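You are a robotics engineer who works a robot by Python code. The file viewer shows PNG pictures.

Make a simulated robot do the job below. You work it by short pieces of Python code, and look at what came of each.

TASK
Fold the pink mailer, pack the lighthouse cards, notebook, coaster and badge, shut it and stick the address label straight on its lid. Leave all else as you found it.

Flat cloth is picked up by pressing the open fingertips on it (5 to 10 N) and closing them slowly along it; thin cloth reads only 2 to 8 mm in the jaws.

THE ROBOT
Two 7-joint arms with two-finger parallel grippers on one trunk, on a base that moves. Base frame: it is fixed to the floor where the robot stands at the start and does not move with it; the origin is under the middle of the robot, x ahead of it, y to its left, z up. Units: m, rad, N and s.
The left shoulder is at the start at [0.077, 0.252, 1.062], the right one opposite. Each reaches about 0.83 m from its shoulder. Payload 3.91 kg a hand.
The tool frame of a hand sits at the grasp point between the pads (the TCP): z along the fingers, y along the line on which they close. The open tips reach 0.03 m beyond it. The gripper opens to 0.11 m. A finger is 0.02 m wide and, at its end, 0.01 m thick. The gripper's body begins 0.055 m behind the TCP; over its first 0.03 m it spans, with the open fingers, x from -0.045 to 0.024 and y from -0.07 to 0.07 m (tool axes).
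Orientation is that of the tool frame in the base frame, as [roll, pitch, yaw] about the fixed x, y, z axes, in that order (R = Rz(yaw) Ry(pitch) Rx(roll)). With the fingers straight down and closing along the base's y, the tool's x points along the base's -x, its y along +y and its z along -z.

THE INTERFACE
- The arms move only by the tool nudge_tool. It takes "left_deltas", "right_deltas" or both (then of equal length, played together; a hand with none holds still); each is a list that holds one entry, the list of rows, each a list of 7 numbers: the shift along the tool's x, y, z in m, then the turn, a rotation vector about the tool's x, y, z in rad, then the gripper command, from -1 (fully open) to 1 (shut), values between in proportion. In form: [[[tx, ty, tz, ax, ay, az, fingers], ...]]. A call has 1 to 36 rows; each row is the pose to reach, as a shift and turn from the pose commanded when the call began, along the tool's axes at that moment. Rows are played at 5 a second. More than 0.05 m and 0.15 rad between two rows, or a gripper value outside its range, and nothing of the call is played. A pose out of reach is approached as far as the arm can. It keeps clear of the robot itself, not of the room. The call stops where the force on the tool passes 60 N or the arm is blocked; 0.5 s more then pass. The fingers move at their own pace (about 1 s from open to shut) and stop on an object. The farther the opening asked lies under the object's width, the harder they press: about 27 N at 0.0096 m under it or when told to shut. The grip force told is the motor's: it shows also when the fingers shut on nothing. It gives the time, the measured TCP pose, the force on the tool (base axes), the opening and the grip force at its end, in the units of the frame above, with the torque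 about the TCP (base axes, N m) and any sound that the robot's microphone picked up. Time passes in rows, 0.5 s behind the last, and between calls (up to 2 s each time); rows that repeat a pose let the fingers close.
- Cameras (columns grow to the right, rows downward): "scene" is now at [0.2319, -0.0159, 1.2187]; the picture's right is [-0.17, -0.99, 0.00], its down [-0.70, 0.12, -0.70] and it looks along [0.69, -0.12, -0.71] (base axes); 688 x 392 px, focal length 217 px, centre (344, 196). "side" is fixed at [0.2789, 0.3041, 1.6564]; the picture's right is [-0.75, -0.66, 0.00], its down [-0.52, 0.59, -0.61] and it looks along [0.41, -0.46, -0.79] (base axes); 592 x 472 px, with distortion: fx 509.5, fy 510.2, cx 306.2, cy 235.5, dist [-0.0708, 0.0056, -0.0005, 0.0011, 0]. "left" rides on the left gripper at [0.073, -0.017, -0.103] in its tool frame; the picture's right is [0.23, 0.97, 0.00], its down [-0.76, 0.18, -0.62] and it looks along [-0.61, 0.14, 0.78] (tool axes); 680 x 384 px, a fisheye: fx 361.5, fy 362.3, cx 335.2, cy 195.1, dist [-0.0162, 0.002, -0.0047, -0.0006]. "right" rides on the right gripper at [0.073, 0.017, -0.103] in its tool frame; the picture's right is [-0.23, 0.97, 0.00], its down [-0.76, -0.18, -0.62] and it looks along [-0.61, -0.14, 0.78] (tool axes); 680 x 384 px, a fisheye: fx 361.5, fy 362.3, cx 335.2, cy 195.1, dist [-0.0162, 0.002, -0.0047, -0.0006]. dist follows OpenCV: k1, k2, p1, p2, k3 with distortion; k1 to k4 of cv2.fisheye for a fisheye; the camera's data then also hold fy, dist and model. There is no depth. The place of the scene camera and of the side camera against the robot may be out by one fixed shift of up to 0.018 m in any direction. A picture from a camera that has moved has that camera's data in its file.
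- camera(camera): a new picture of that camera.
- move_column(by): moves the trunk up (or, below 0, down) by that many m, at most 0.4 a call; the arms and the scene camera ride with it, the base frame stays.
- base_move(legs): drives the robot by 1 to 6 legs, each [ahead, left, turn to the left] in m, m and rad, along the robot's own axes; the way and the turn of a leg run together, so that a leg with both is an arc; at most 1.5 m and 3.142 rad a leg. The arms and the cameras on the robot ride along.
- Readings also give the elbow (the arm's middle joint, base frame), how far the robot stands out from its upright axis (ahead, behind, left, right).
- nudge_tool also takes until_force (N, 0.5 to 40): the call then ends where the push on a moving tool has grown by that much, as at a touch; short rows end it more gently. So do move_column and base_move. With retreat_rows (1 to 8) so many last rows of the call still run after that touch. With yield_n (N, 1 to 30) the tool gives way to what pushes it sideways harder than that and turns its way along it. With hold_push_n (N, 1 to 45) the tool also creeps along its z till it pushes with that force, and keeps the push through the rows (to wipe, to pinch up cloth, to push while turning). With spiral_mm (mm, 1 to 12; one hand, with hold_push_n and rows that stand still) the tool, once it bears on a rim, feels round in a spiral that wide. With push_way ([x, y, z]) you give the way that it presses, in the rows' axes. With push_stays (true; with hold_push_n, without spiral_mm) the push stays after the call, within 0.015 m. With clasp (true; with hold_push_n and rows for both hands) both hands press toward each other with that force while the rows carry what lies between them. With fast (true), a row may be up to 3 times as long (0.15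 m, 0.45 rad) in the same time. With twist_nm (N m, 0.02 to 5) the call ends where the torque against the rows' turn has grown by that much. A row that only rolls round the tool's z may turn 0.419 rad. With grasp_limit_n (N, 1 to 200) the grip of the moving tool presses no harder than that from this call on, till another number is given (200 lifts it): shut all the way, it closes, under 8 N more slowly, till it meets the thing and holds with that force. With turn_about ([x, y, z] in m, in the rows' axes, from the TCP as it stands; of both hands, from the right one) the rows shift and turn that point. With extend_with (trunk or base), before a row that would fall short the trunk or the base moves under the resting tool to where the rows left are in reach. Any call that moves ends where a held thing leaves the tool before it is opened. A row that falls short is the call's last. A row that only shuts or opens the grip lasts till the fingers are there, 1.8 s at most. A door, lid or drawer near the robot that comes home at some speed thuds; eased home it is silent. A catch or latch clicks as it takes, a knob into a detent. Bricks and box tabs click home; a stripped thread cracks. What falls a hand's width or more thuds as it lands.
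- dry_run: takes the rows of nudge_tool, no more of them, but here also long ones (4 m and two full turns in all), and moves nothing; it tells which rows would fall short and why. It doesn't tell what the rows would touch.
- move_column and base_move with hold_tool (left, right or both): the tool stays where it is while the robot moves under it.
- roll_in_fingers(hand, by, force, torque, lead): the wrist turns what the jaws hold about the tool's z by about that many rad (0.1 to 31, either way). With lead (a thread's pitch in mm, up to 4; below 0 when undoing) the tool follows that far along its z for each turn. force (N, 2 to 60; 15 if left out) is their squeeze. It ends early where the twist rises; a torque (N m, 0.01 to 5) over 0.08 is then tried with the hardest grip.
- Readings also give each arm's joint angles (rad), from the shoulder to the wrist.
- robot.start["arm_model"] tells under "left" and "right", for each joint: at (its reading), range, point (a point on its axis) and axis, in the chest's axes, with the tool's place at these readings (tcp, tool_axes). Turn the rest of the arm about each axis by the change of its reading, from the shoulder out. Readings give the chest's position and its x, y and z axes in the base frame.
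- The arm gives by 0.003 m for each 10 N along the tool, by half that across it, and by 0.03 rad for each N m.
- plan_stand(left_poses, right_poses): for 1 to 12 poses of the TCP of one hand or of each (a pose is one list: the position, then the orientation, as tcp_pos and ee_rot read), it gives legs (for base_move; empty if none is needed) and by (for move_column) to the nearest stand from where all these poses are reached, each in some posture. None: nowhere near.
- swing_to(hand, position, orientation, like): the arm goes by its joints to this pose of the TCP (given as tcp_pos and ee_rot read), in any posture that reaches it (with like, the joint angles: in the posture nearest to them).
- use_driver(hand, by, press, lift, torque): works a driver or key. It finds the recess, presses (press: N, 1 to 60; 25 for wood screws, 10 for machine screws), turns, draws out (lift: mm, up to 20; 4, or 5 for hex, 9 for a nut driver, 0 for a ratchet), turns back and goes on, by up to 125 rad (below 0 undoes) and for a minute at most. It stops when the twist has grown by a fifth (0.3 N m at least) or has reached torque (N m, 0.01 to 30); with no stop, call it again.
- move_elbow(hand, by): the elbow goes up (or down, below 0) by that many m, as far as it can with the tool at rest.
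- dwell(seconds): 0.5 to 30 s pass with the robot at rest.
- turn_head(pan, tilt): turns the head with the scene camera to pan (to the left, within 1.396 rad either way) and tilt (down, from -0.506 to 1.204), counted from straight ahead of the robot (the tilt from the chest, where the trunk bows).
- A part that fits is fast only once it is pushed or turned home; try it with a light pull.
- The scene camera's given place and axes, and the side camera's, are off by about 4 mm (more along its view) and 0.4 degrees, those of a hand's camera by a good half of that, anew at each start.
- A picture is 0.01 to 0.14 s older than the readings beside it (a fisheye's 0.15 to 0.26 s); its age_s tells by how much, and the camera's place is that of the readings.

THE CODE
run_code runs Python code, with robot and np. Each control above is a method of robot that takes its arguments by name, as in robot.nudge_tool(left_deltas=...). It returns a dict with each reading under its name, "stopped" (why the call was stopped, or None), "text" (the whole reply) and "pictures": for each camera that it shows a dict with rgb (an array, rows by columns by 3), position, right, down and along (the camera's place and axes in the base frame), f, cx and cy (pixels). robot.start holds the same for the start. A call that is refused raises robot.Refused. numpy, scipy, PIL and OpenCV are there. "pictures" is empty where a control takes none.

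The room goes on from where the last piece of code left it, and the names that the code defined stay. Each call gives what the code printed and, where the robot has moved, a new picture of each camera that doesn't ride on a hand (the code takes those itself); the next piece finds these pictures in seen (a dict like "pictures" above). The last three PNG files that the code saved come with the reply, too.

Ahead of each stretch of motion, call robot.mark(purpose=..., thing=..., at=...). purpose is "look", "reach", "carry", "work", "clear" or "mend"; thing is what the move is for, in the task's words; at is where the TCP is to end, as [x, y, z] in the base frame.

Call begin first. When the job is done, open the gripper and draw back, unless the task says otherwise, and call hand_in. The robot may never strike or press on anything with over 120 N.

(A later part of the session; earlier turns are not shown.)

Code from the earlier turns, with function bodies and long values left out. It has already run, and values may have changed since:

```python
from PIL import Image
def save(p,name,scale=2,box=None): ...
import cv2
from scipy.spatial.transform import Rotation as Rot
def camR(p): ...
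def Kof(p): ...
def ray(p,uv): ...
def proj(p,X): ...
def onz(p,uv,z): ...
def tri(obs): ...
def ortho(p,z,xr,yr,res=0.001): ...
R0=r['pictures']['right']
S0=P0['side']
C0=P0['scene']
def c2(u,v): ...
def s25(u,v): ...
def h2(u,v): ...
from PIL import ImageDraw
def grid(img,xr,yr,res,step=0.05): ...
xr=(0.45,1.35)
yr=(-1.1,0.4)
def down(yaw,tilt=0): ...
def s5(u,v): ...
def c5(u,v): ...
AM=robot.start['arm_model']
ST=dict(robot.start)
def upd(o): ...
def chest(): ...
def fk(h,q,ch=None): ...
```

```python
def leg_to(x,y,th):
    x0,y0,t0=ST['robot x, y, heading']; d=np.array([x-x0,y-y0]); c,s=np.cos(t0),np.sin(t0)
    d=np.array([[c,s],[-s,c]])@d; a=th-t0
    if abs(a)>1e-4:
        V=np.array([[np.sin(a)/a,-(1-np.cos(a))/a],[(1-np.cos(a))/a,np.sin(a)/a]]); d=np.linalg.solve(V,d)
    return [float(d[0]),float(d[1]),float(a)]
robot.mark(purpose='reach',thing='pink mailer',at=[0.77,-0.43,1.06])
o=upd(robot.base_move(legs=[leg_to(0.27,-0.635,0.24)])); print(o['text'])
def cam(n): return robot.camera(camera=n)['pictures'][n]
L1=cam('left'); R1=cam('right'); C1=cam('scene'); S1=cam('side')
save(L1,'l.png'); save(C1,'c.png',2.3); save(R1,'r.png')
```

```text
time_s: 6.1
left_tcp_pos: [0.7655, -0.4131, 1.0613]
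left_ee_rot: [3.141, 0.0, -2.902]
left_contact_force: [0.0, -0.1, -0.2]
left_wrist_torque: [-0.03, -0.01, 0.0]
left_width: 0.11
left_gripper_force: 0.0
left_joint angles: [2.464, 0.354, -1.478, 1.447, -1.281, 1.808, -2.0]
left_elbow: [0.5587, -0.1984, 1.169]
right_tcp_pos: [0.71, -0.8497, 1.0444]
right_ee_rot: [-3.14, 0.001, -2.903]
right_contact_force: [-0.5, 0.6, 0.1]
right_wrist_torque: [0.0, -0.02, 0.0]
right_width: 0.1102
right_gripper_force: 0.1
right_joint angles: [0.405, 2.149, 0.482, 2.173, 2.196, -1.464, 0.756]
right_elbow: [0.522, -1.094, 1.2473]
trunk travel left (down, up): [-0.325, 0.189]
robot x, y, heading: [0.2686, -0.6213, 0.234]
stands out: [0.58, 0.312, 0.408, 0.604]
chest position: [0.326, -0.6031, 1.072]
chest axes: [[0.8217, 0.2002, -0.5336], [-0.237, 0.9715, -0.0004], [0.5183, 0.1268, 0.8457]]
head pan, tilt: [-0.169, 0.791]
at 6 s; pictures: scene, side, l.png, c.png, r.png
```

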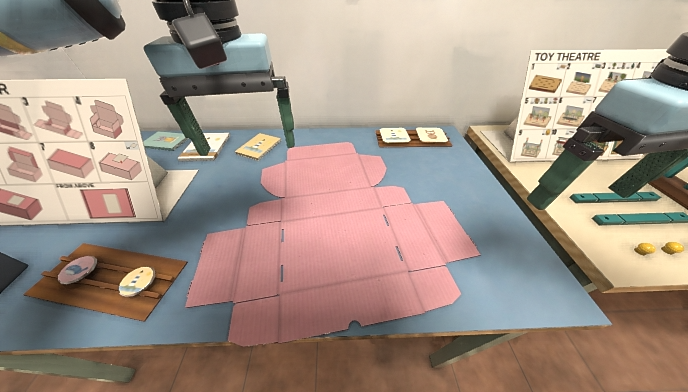

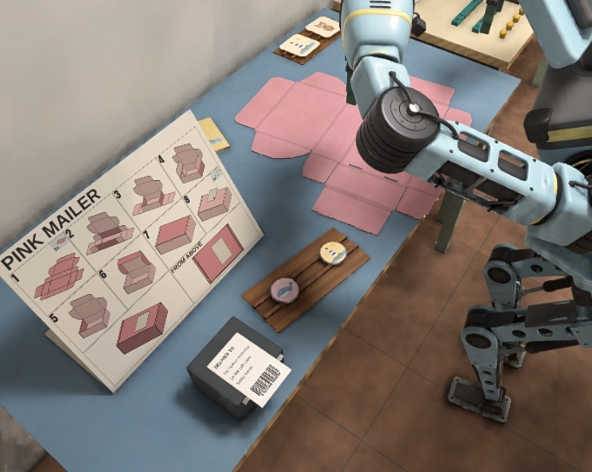

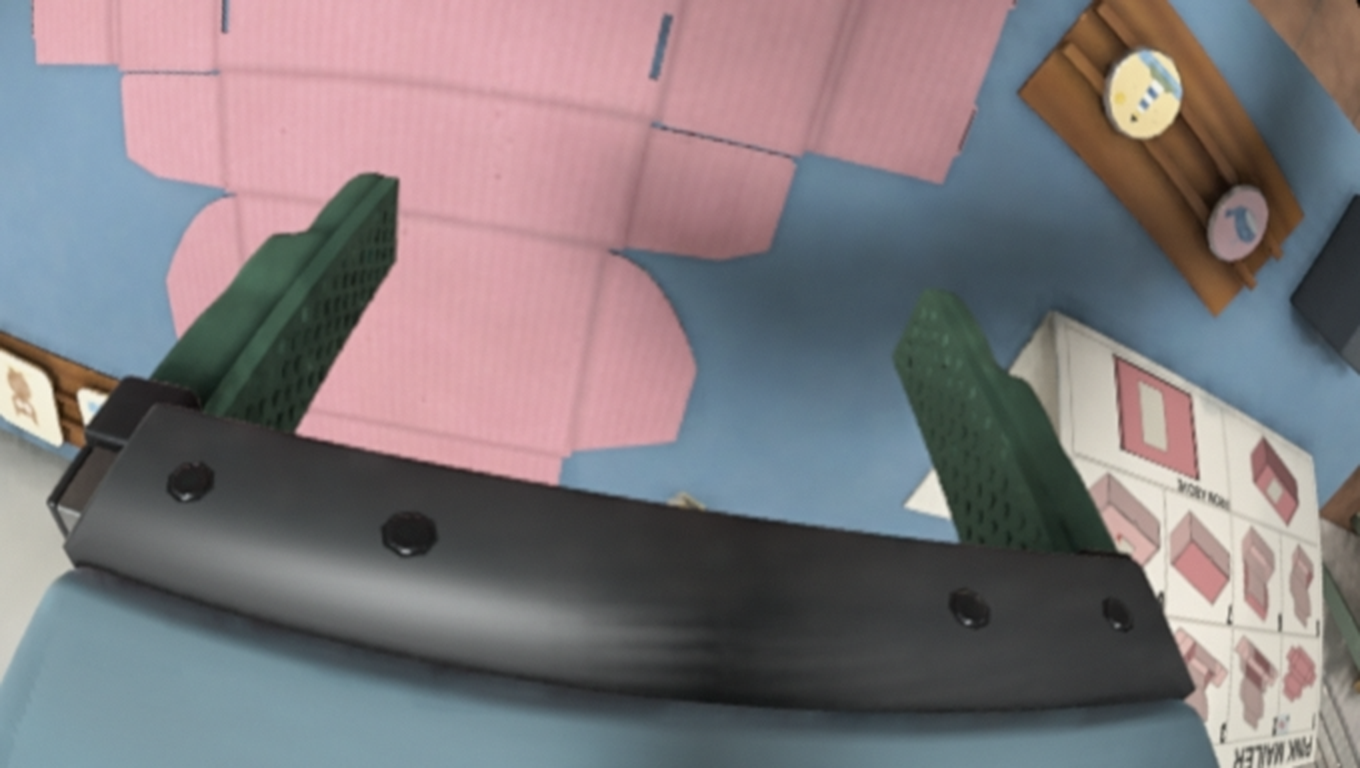

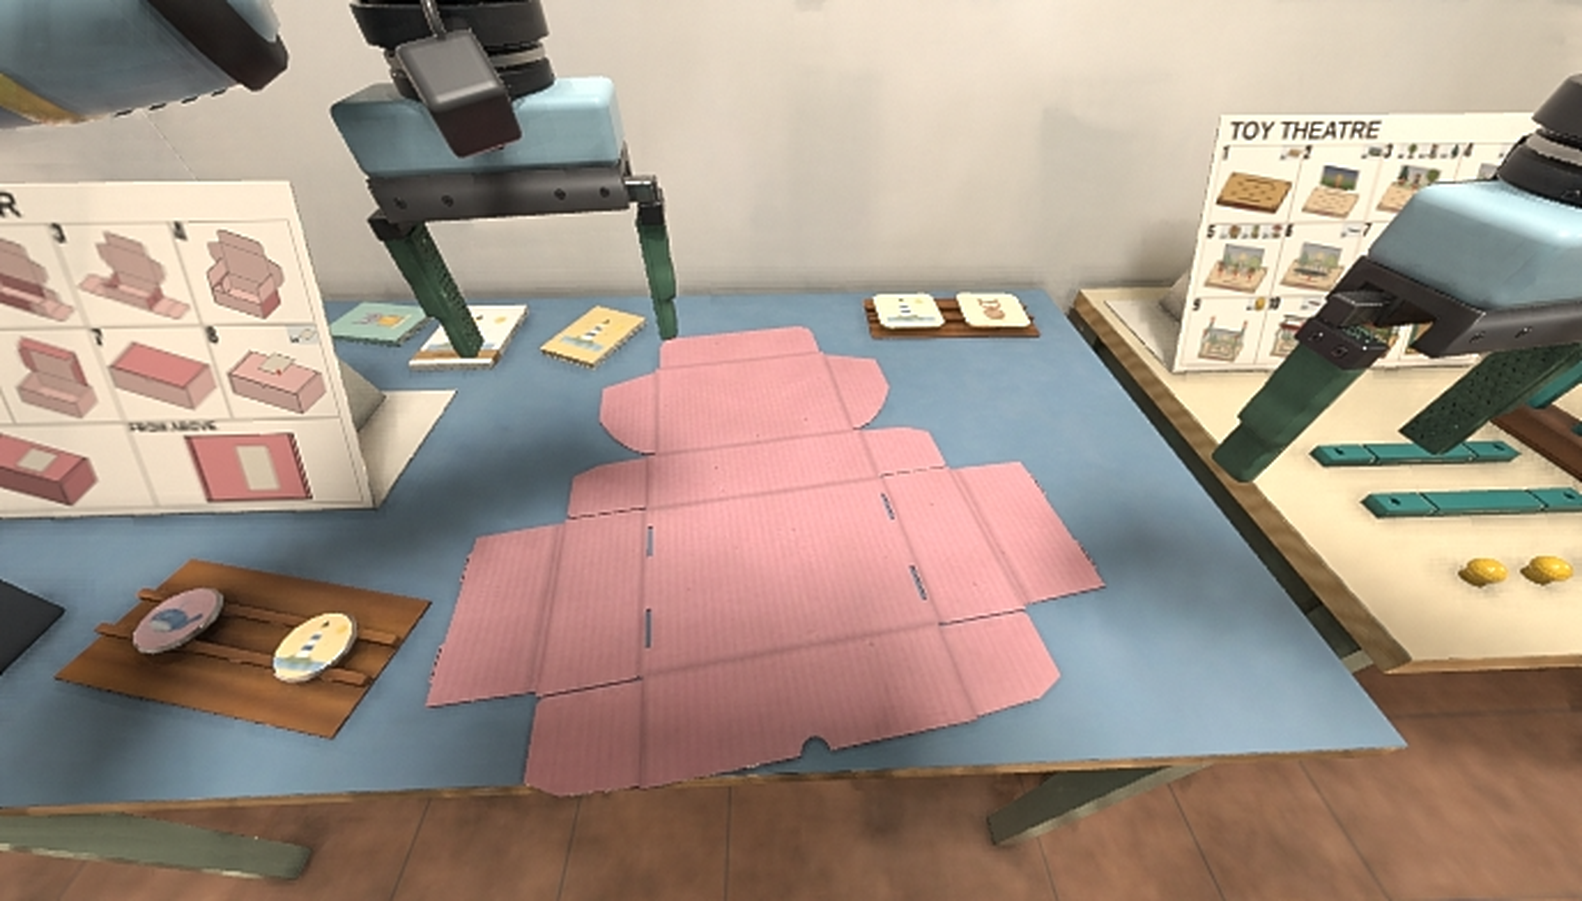

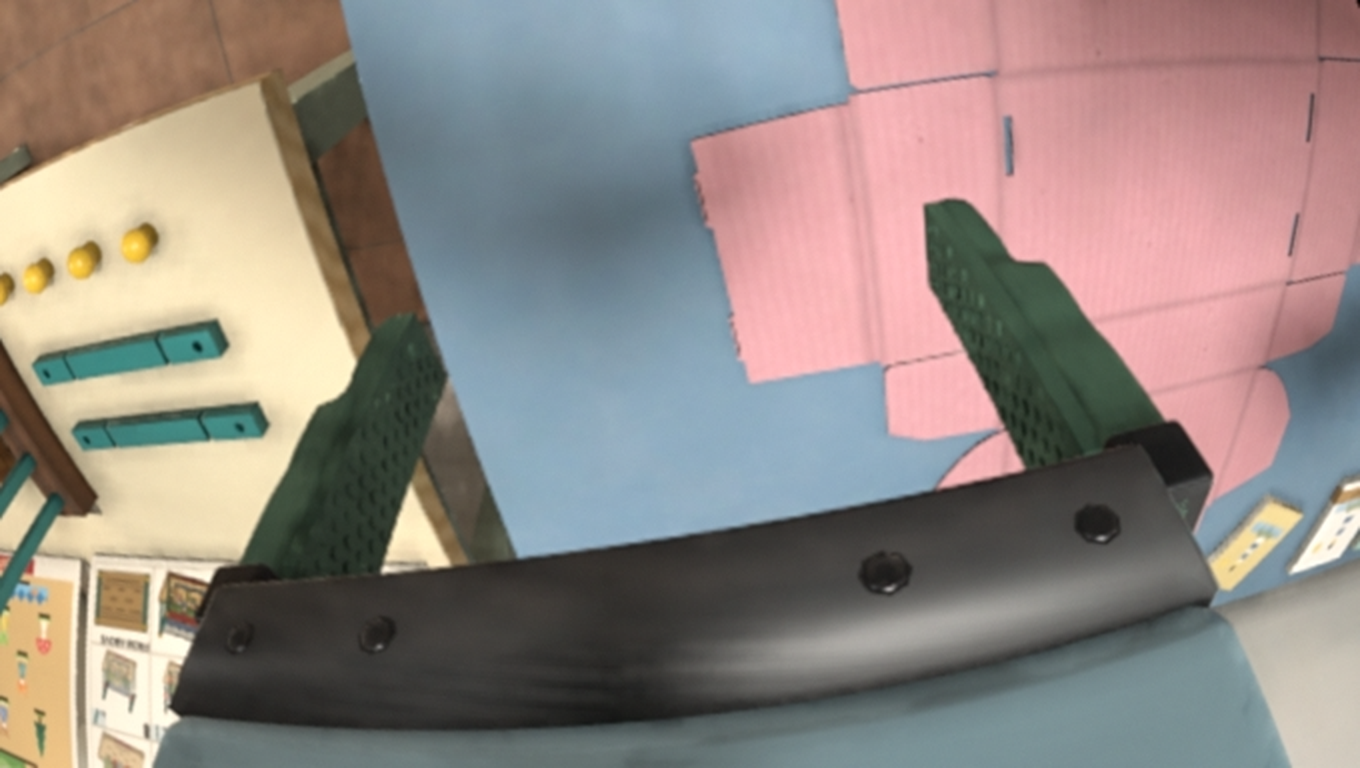

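```python
def c23(u,v): return ((u+.5)/2.3-.5,(v+.5)/2.3-.5)
pts={'baseBL':[(L1,h2(652,124)),(R1,h2(1286,284)),(C1,c23(648,507))],
 'wingR_far':[(L1,h2(35,65)),(R1,h2(750,383)),(C1,c23(1021,462))],
 'earBR_in':[(L1,h2(122,72)),(R1,h2(886,365)),(C1,c23(945,467))],
 'earBL_in':[(L1,h2(797,157)),(R1,h2(1346,272)),(C1,c23(569,518))],
 'slotLB_far':[(L1,h2(654,79)),(R1,h2(1291,255)),(C1,c23(650,526))],
 }
for k,v in pts.items(): print(k,tri(v[:2]),tri(v))
xr=(0.52,1.2); yr=(-0.9,-0.2)
for n,p in(('a',L1),('b',R1),('c',C1)):
    grid(ortho(p,0.81,xr,yr,0.0005),xr,yr,0.0005).save(n+'.png')
```

```text
baseBL (array([ 0.8027, -0.4046,  0.8057]), [0.0007, 0.0007]) (array([ 0.8032, -0.407 ,  0.8101]), [0.0032, 0.0023, 0.0043])
wingR_far (array([ 0.8962, -0.8001,  0.8091]), [0.0003, 0.0003]) (array([ 0.8953, -0.8021,  0.8124]), [0.0039, 0.0019, 0.0054])
earBR_in (array([ 0.8829, -0.7175,  0.8071]), [0.0005, 0.0005]) (array([ 0.8828, -0.7189,  0.8102]), [0.0033, 0.0014, 0.0045])
earBL_in (array([ 0.7839, -0.3296,  0.8054]), [0.0009, 0.0009]) (array([ 0.7844, -0.332 ,  0.8098]), [0.0027, 0.0024, 0.0038])
slotLB_far (array([ 0.7794, -0.4144,  0.8073]), [0.0001, 0.0001]) (array([ 0.7801, -0.4161,  0.8109]), [0.0019, 0.0024, 0.0035])
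at 6 s; pictures: a.png, b.png, c.png
```

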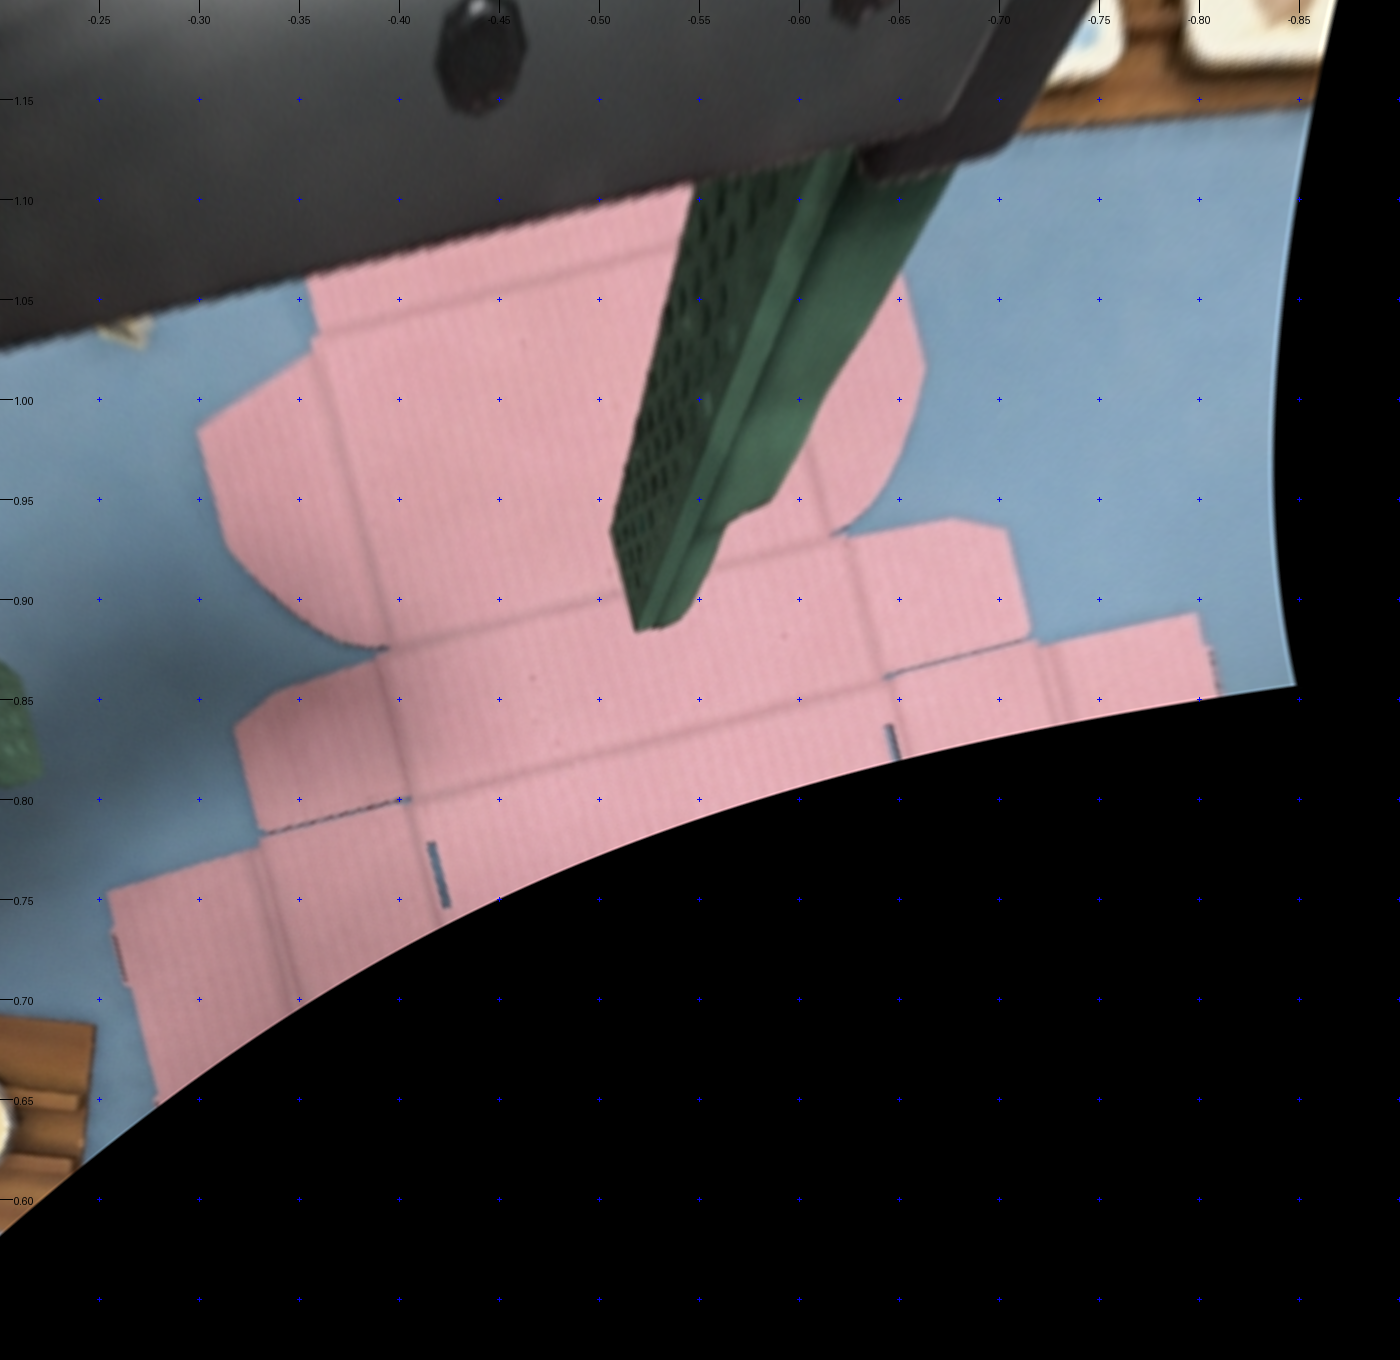

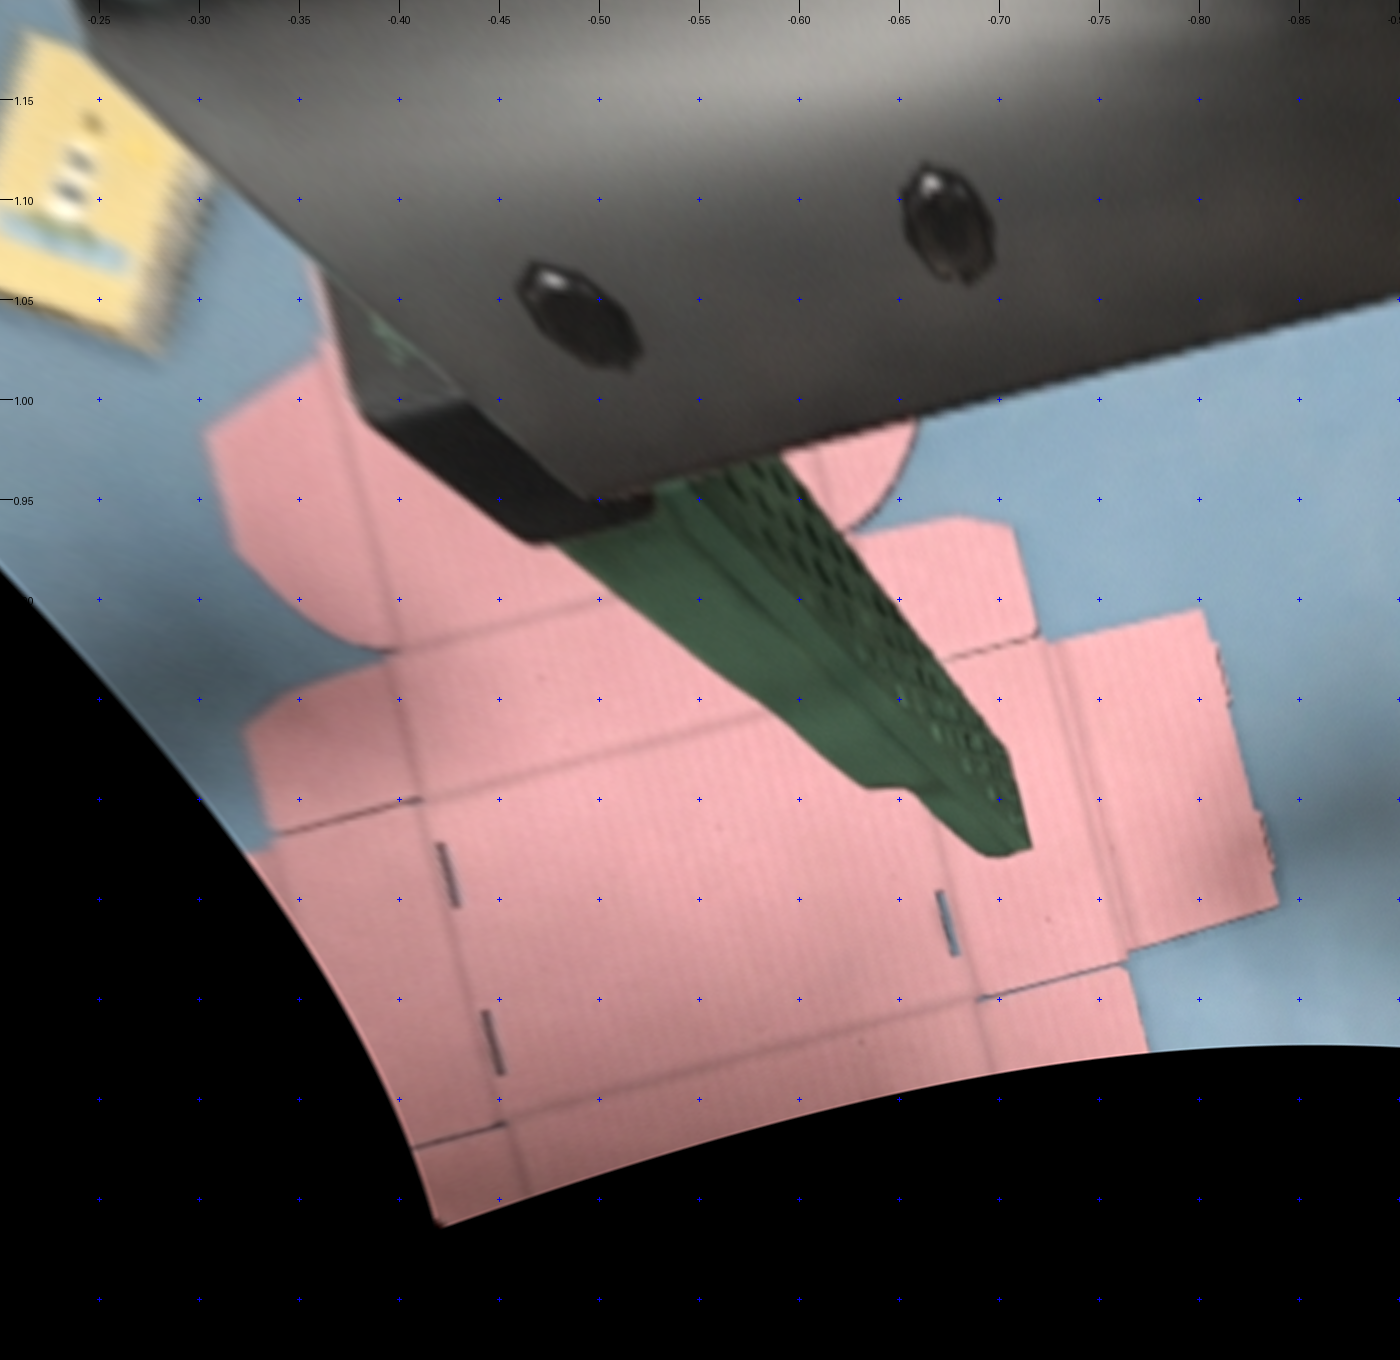

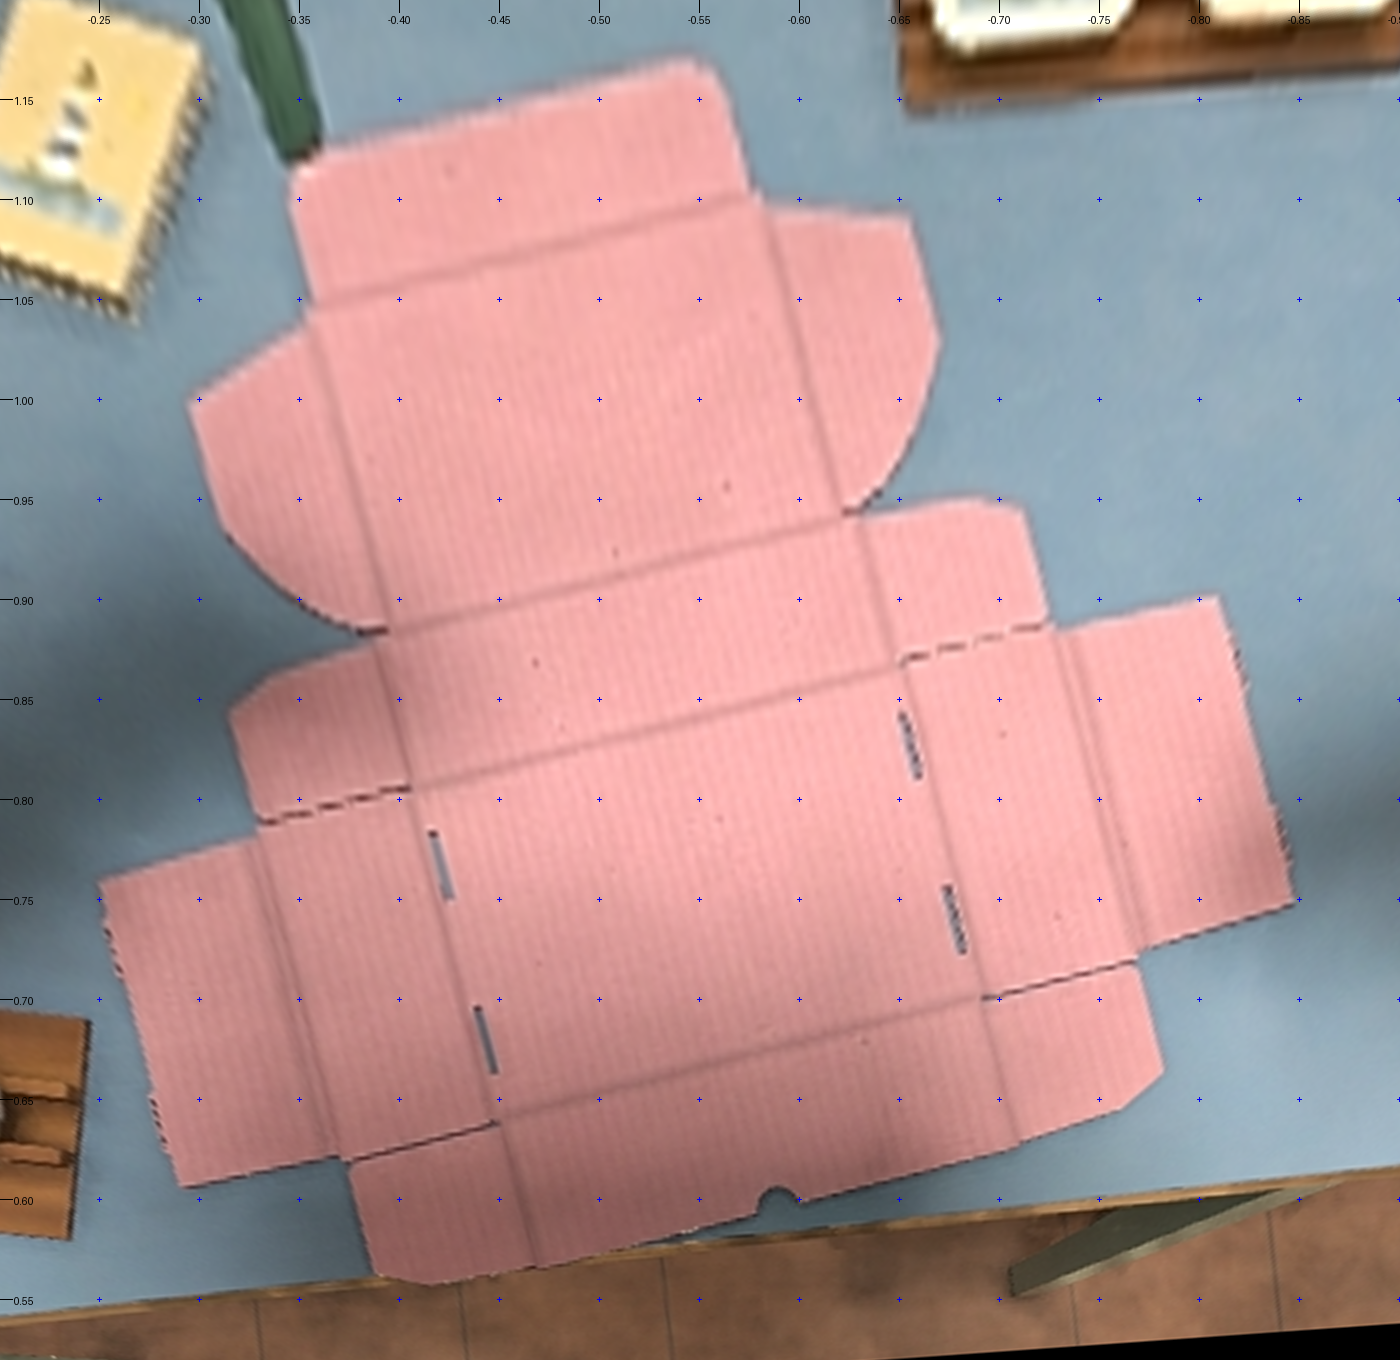

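```python
BOX=dict(c=np.array([0.7505,-0.5473,0.807]),a=0.257)
def RB(): return Rot.from_euler('z',BOX['a'])
def W(p): return BOX['c']+RB().apply(np.array(p,float))
def B(p): return RB().inv().apply(np.array(p,float)-BOX['c'])
def orthoB(p,z,ur,vr,res=0.0005,step=0.02):
    us=np.arange(ur[1],ur[0],-res); vs=np.arange(vr[1],vr[0],-res)
    V,U=np.meshgrid(vs,us)
    uv=proj(p,W(np.c_[U.ravel(),V.ravel(),np.full(U.size,z)])).astype(np.float32)
    img=cv2.remap(p['rgb'],uv[:,0].reshape(U.shape),uv[:,1].reshape(U.shape),cv2.INTER_CUBIC)
    return grid(img,ur,vr,res,step) if step else img
def avg(n,k=6):
    ps=[cam(n) for _ in range(k)]; p=dict(ps[-1]); p['rgb']=np.mean([q['rgb'] for q in ps],0).astype(np.uint8); return p
ur=(-0.2,0.42); vr=(-0.32,0.32)
orthoB(L1,0,ur,vr).save('a.png'); orthoB(R1,0,ur,vr).save('b.png'); orthoB(C1,0.009,ur,vr).save('c.png')
```

```text
at 6 s; pictures: a.png, b.png, c.png
```

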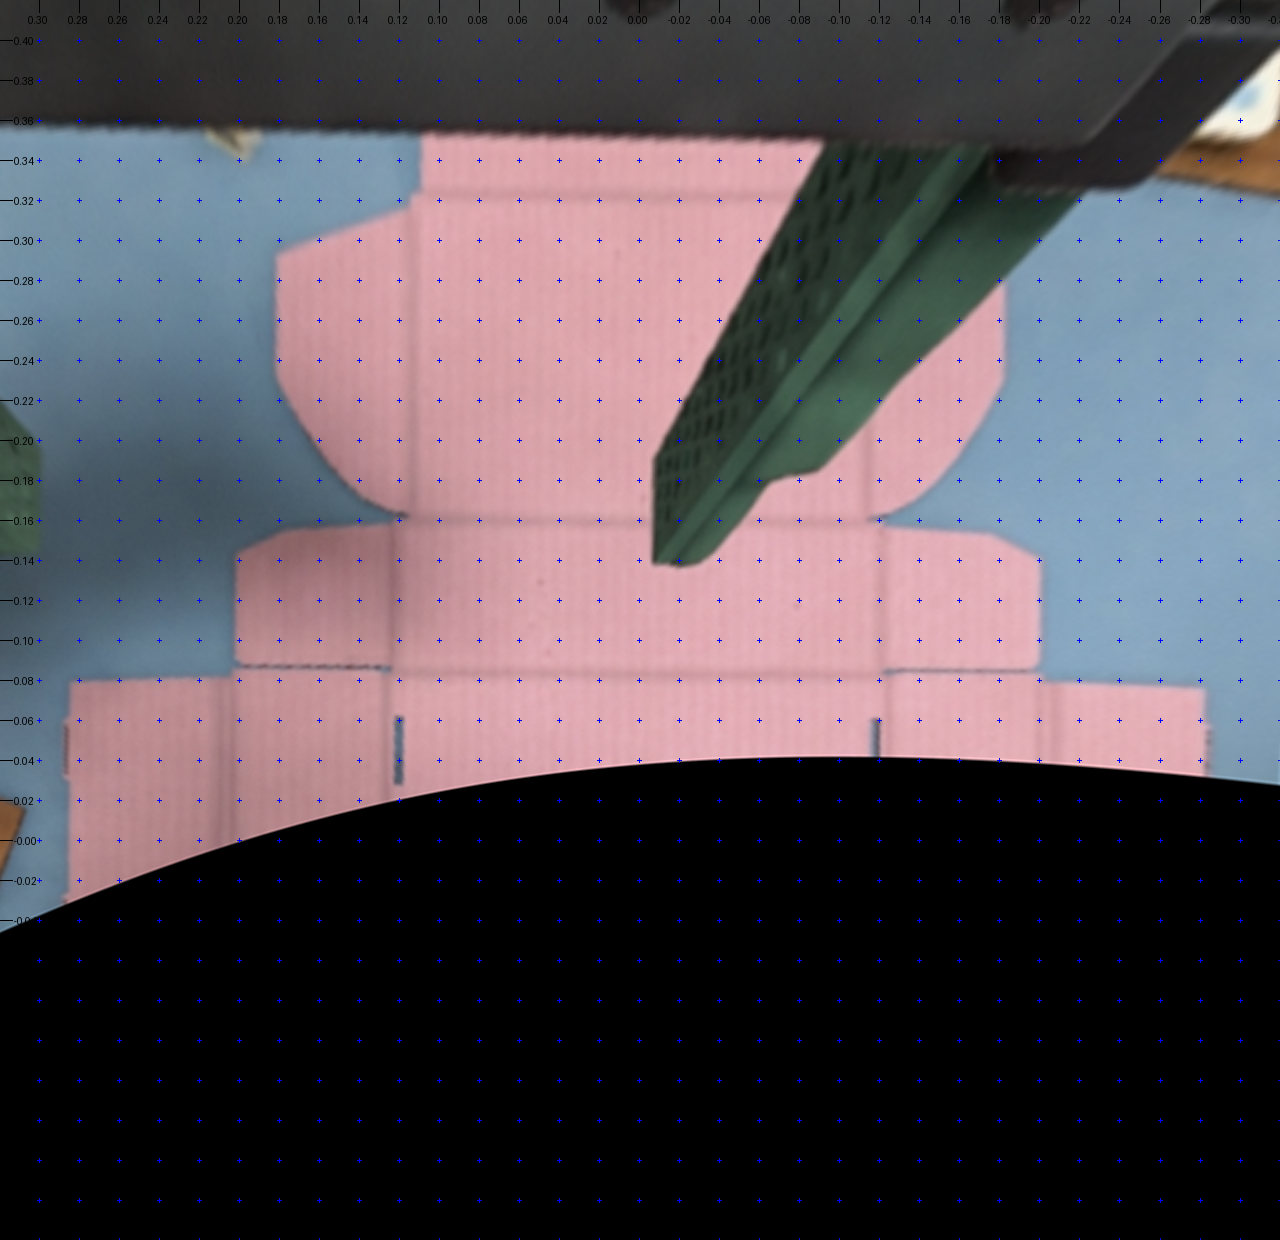

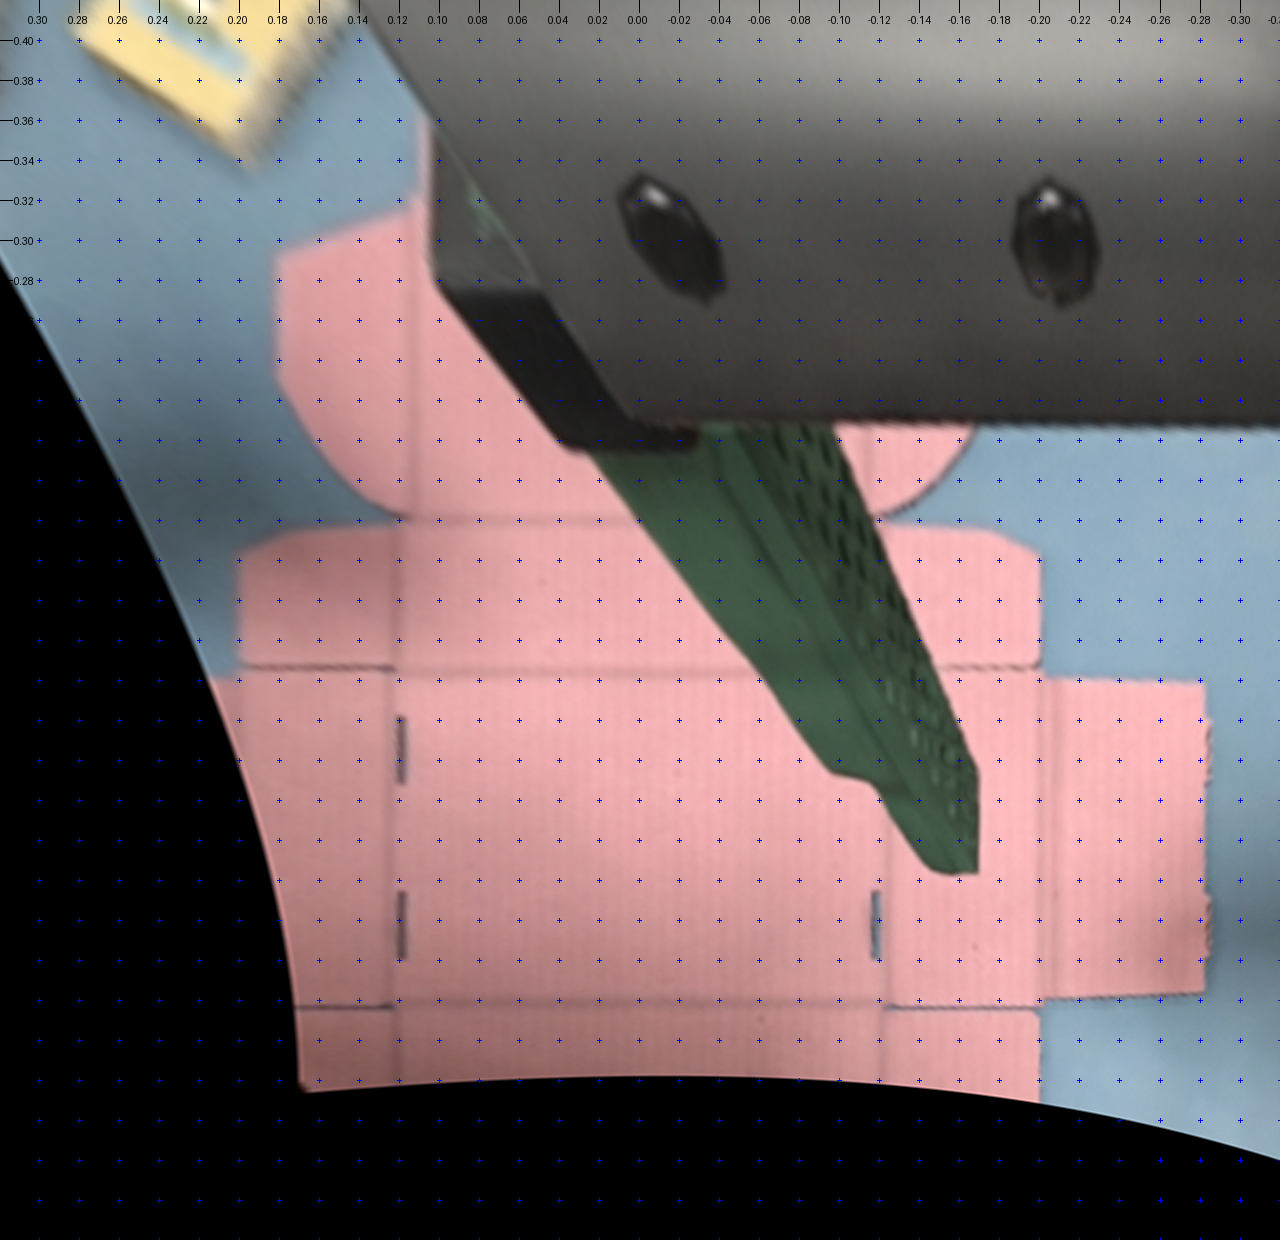

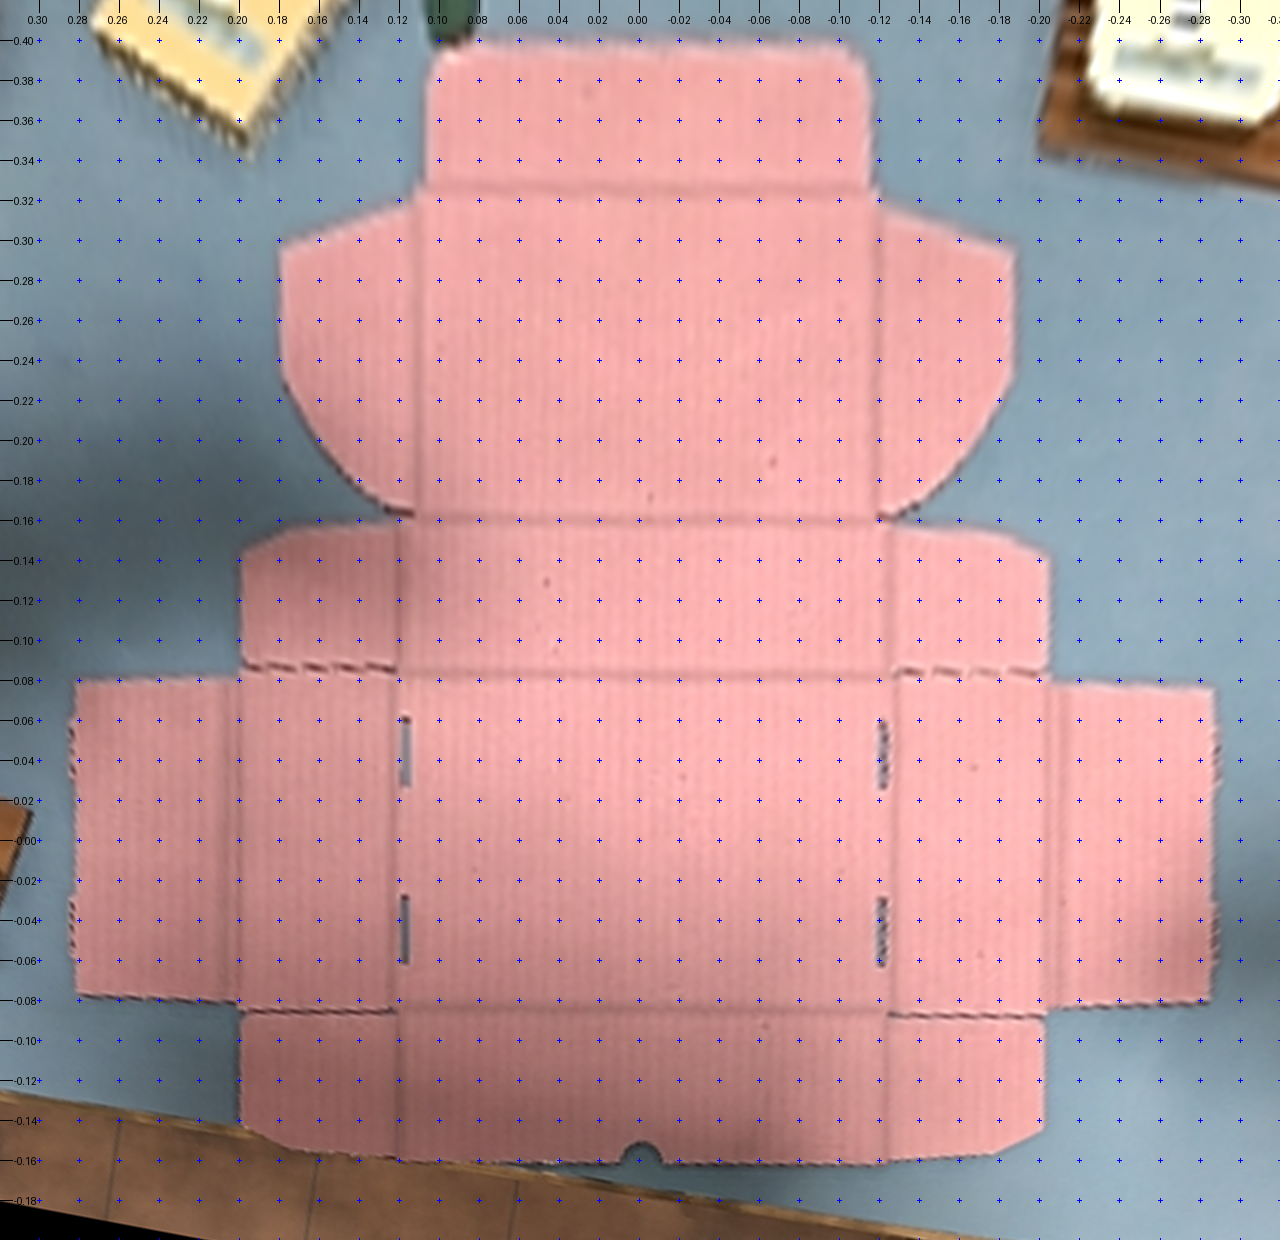

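```python
from scipy.optimize import least_squares
from scipy.spatial.transform import Slerp
BOX['c']=W([0.001,0.0005,0]); 
oldB=dict(c=np.array([0.7505,-0.5473,0.807]),a=0.257)
def Wold(p): return oldB['c']+Rot.from_euler('z',oldB['a']).apply(np.array(p,float))
def px2uv(u,v): return (0.42-v*0.0005, 0.32-u*0.0005)
# (pixel in the scene ortho) <-> (pixel in the hand orthos)
pairs=[((406,717),(400,717)),((406,787),(400,784)),((405,895),(402,892)),((405,964),(402,959)),((882,898),(876,891)),((882,967),(876,959)),((882,721),(876,718)),
((76,683),(69,682)),((1214,687),(1205,685)),((1211,1003),(1205,994)),((279,248),(277,255)),((239,554),(237,553)),((1049,558),(1041,557)),((547,582),(542,581)),((765,1026),(761,1018)),((414,514),(411,516)),((878,517),(868,517))]
obs=[];X=[]
for a,b in pairs:
    obs.append(proj(C1,Wold([*px2uv(*a),0.009]))[0]); X.append(Wold([*px2uv(*b),0]))
obs=np.array(obs);X=np.array(X)
def corr(p,d):
    q=dict(p); Rm=camR(p); q['position']=p['position']+Rm@d[:3]; Rn=Rm@Rot.from_rotvec(d[3:]).as_matrix()
    q['right'],q['down'],q['along']=Rn.T; return q
f=lambda d: np.r_[(proj(corr(C1,d),X)-obs).ravel()/0.3,d[:3]/0.015,d[3:]/0.007]
s=least_squares(f,np.zeros(6)); CORR={'scene':s.x,'side':np.zeros(6),'left':np.zeros(6),'right':np.zeros(6)}
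print(s.x,np.abs(s.fun[:-6]*0.3).max())
# side camera
sp=[((781,525),(0.079,0.284)),((945,587),(-0.079,0.284)),((1003,184),(0.079,-0.284)),((1138,225),(-0.079,-0.284)),((628,375),(0.291,0.182)),((757,438),(0.143,0.201)),((873,411),(0.061,0.119)),((994,453),(-0.061,0.119)),((965,269),(0.061,-0.119)),((1078,304),(-0.061,-0.119)),((797,180),(0.291,-0.182)),((1131,405),(-0.152,0))]
obs2=np.array([s25(*a) for a,b in sp]); X2=W([[*b,0] for a,b in sp])
s=least_squares(lambda d: np.r_[(proj(corr(S0,d),X2)-obs2).ravel()/0.5,d[:3]/0.015,d[3:]/0.007],np.zeros(6)); CORR['side']=s.x
print(s.x,(s.fun[:-6]*0.5).round(1))
def cam(n): return corr(robot.camera(camera=n)['pictures'][n],CORR[n])

RDOWN=Rot.from_euler('xyz',[np.pi,0,np.pi])
def ori(yaw=0,ru=0,rv=0):
    "degrees, box frame: fingers down, turned by yaw, then leaned about the box's u and v axes"
    return RB()*Rot.from_euler('y',rv,degrees=True)*Rot.from_euler('x',ru,degrees=True)*Rot.from_euler('z',yaw,degrees=True)*RDOWN
def pose(h): return np.array(ST[h+'_tcp_pos']),Rot.from_euler('xyz',ST[h+'_ee_rot'])
GR={'left':-1.0,'right':-1.0}
def g_of(w): return float(np.clip(1-2*w/0.11,-1,1))
def tcp(pt,R,off): return np.array(pt)-R.apply(np.array(off,float))
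def densify(h,wps,start=None):
    p,R=start or pose(h); g=GR[h]; D=[(p,R,g)]
    for w in wps:
        p1,R1=np.array(w[0]),w[1]; g1=w[2] if len(w)>2 and w[2] is not None else g
        n=int(max(np.linalg.norm(p1-p)/0.002,(R.inv()*R1).magnitude()/0.007,1))+1
        rv=(R.inv()*R1).as_rotvec()
        for t in np.arange(1,n+1)/n: D.append((p+(p1-p)*t,R*Rot.from_rotvec(rv*t),g+(g1-g)*t))
        p,R,g=p1,R1,g1
    return D
def plen(D,ds,da):
    return np.r_[0,np.cumsum([max(np.linalg.norm(b[0]-a[0])/ds,(a[1].inv()*b[1]).magnitude()/da,abs(b[2]-a[2])/0.5,1e-6) for a,b in zip(D[:-1],D[1:])])]
def sample(D,s,n,ease=True):
    t=np.arange(1,n+1)/n
    if ease and n>=4: t=0.7*t+0.3*(0.5-0.5*np.cos(np.pi*t))
    out=[]
    for x in t*s[-1]:
        i=min(max(np.searchsorted(s,x),1),len(s)-1); f=(x-s[i-1])/(s[i]-s[i-1]); a,b=D[i-1],D[i]
        out.append((a[0]+(b[0]-a[0])*f,a[1]*Rot.from_rotvec((a[1].inv()*b[1]).as_rotvec()*f),a[2]+(b[2]-a[2])*f))
    return out
def torows(h,Ps,start=None):
    p0,R0=start or pose(h)
    return [[*map(float,R0.inv().apply(p-p0)),*map(float,(R0.inv()*R).as_rotvec()),float(np.clip(g,-1,1))] for p,R,g in Ps]
def plan(left=None,right=None,ds=0.04,da=0.12,n=None,ease=True,start={}):
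    Ds={h:densify(h,w,start.get(h)) for h,w in(('left',left),('right',right)) if w}
    Ss={h:plen(D,ds,da) for h,D in Ds.items()}
    n=n or int(np.ceil(max(s[-1] for s in Ss.values())-1e-3)) or 1
    return {h:sample(Ds[h],Ss[h],n,ease) for h in Ds}
def rowsof(P,start={}): return {h+'_deltas':[torows(h,Ps,start.get(h))] for h,Ps in P.items()}
def dry(P,start={}):
    o=robot.dry_run(**rowsof(P,start)); print(o['text'])
def rep(o=None):
    o=o or ST
    if o.get('stopped'): print('STOPPED:',o['stopped'])
    for ln in o['text'].split('\n'):
        if ln and not any(ln.startswith(k) for k in('time_s','left_','right_','trunk','robot x','stands out','chest','head pan')): print('  >',ln)
    for h in('left','right'):
        p,R=pose(h); F=RB().inv().apply(ST[h+'_contact_force']); T=RB().inv().apply(ST[h+'_wrist_torque'])
        print(h[0],'tcp',B(p),'tip',B(p+R.apply([0,0,0.03])),'F',F.round(1),'T',T.round(2),'w',ST[h+'_width'],'q',np.round(ST[h+'_joint angles'],2))
LAST={}
def run(P,start={},**kw):
    o=upd(robot.nudge_tool(**rowsof(P,start),**kw))
    for h,Ps in P.items(): GR[h]=Ps[-1][2]; LAST[h]=(Ps[-1][0],Ps[-1][1])
    rep(o); return o
def mark(purpose,thing,P,h=None):
    h=h or list(P)[-1]; robot.mark(purpose=purpose,thing=thing,at=[round(float(x),4) for x in P[h][-1][0]])
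rep()
Rl=ori(0); Rr=ori(90,rv=-2.5)
wr=0.08
print(RB().inv().apply(Rr.as_matrix().T))
P=plan(left=[(W([-0.005,0.06,0.045]),Rl,g_of(0.07))],
       right=[(tcp(W([-0.168,-0.085,0.02]),Rr,[0,wr/2,0.03]),Rr,g_of(wr))])
print(len(P['left'])); dry(P)
```

```text
[-0.0018  0.0001  0.0105 -0.0113 -0.0032 -0.0032] 0.88633236435021
[ 0.0004  0.0034  0.007   0.0016  0.0009 -0.0031] [-1.  -1.   0.6  0.1  0.3 -0.1  0.5 -0.6  0.6  0.4 -0.1  0.1  0.3  0.1  0.6  0.4  0.3  0.3 -0.5  0.3 -0.7 -0.1 -0.9  0.1]
l tcp [0.0476 0.1255 0.2543] tip [0.0476 0.1255 0.2243] F [-0.  -0.1 -0.2] T [-0.03 -0.    0.  ] w 0.11 q [ 2.46  0.35 -1.48  1.45 -1.28  1.81 -2.  ]
r tcp [-0.117  -0.2827  0.2374] tip [-0.117  -0.2827  0.2074] F [-0.3  0.7  0.1] T [-0.01 -0.02  0.  ] w 0.1102 q [ 0.4   2.15  0.48  2.17  2.2  -1.46  0.76]
[[-0.     -1.     -0.    ]
 [-0.999   0.     -0.0436]
 [ 0.0436  0.     -0.999 ]]
14
every row is in reach
at 6 s; pictures: scene, side
```

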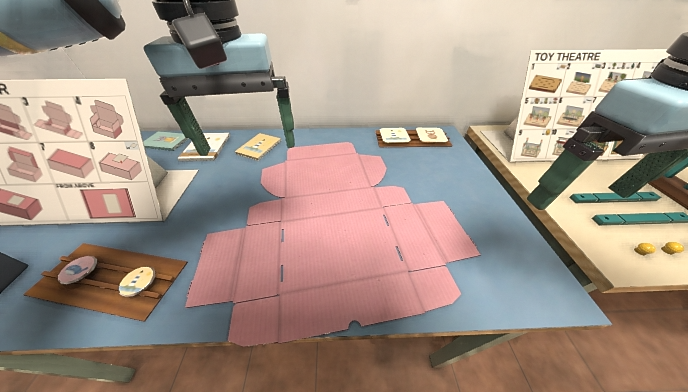

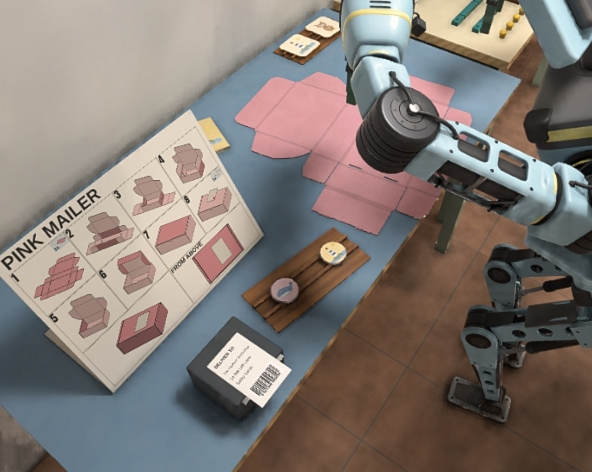

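```python
mark('reach','pink mailer',P,'right')
o=run(P)
L2=cam('left'); R2=cam('right'); C2=cam('scene')
save(L2,'l.png'); save(R2,'r.png')
orthoB(R2,0,(-0.2,0.0),(-0.15,0.15),0.00025,0.01).save('a.png')
```

```text
> left joints allow a turn about the tool's z of: [1.222, -4.712]
  > right joints allow a turn about the tool's z of: [2.793, -2.967]
l tcp [-0.0069  0.0604  0.0441] tip [-0.007   0.0605  0.0141] F [ 0.8  0.7 -0.2] T [-0.    0.02  0.04] w 0.0693 q [ 2.16  0.27 -1.67  1.7  -1.55  1.48 -1.7 ]
r tcp [-0.13   -0.085   0.0509] tip [-0.1287 -0.0851  0.0209] F [-1.1  0.7  0.2] T [-0.01  0.05  0.03] w 0.0805 q [-0.63  2.53  1.13  2.36  1.6  -1.21  0.09]
at 10 s; pictures: scene, side, l.png, r.png, a.png
```

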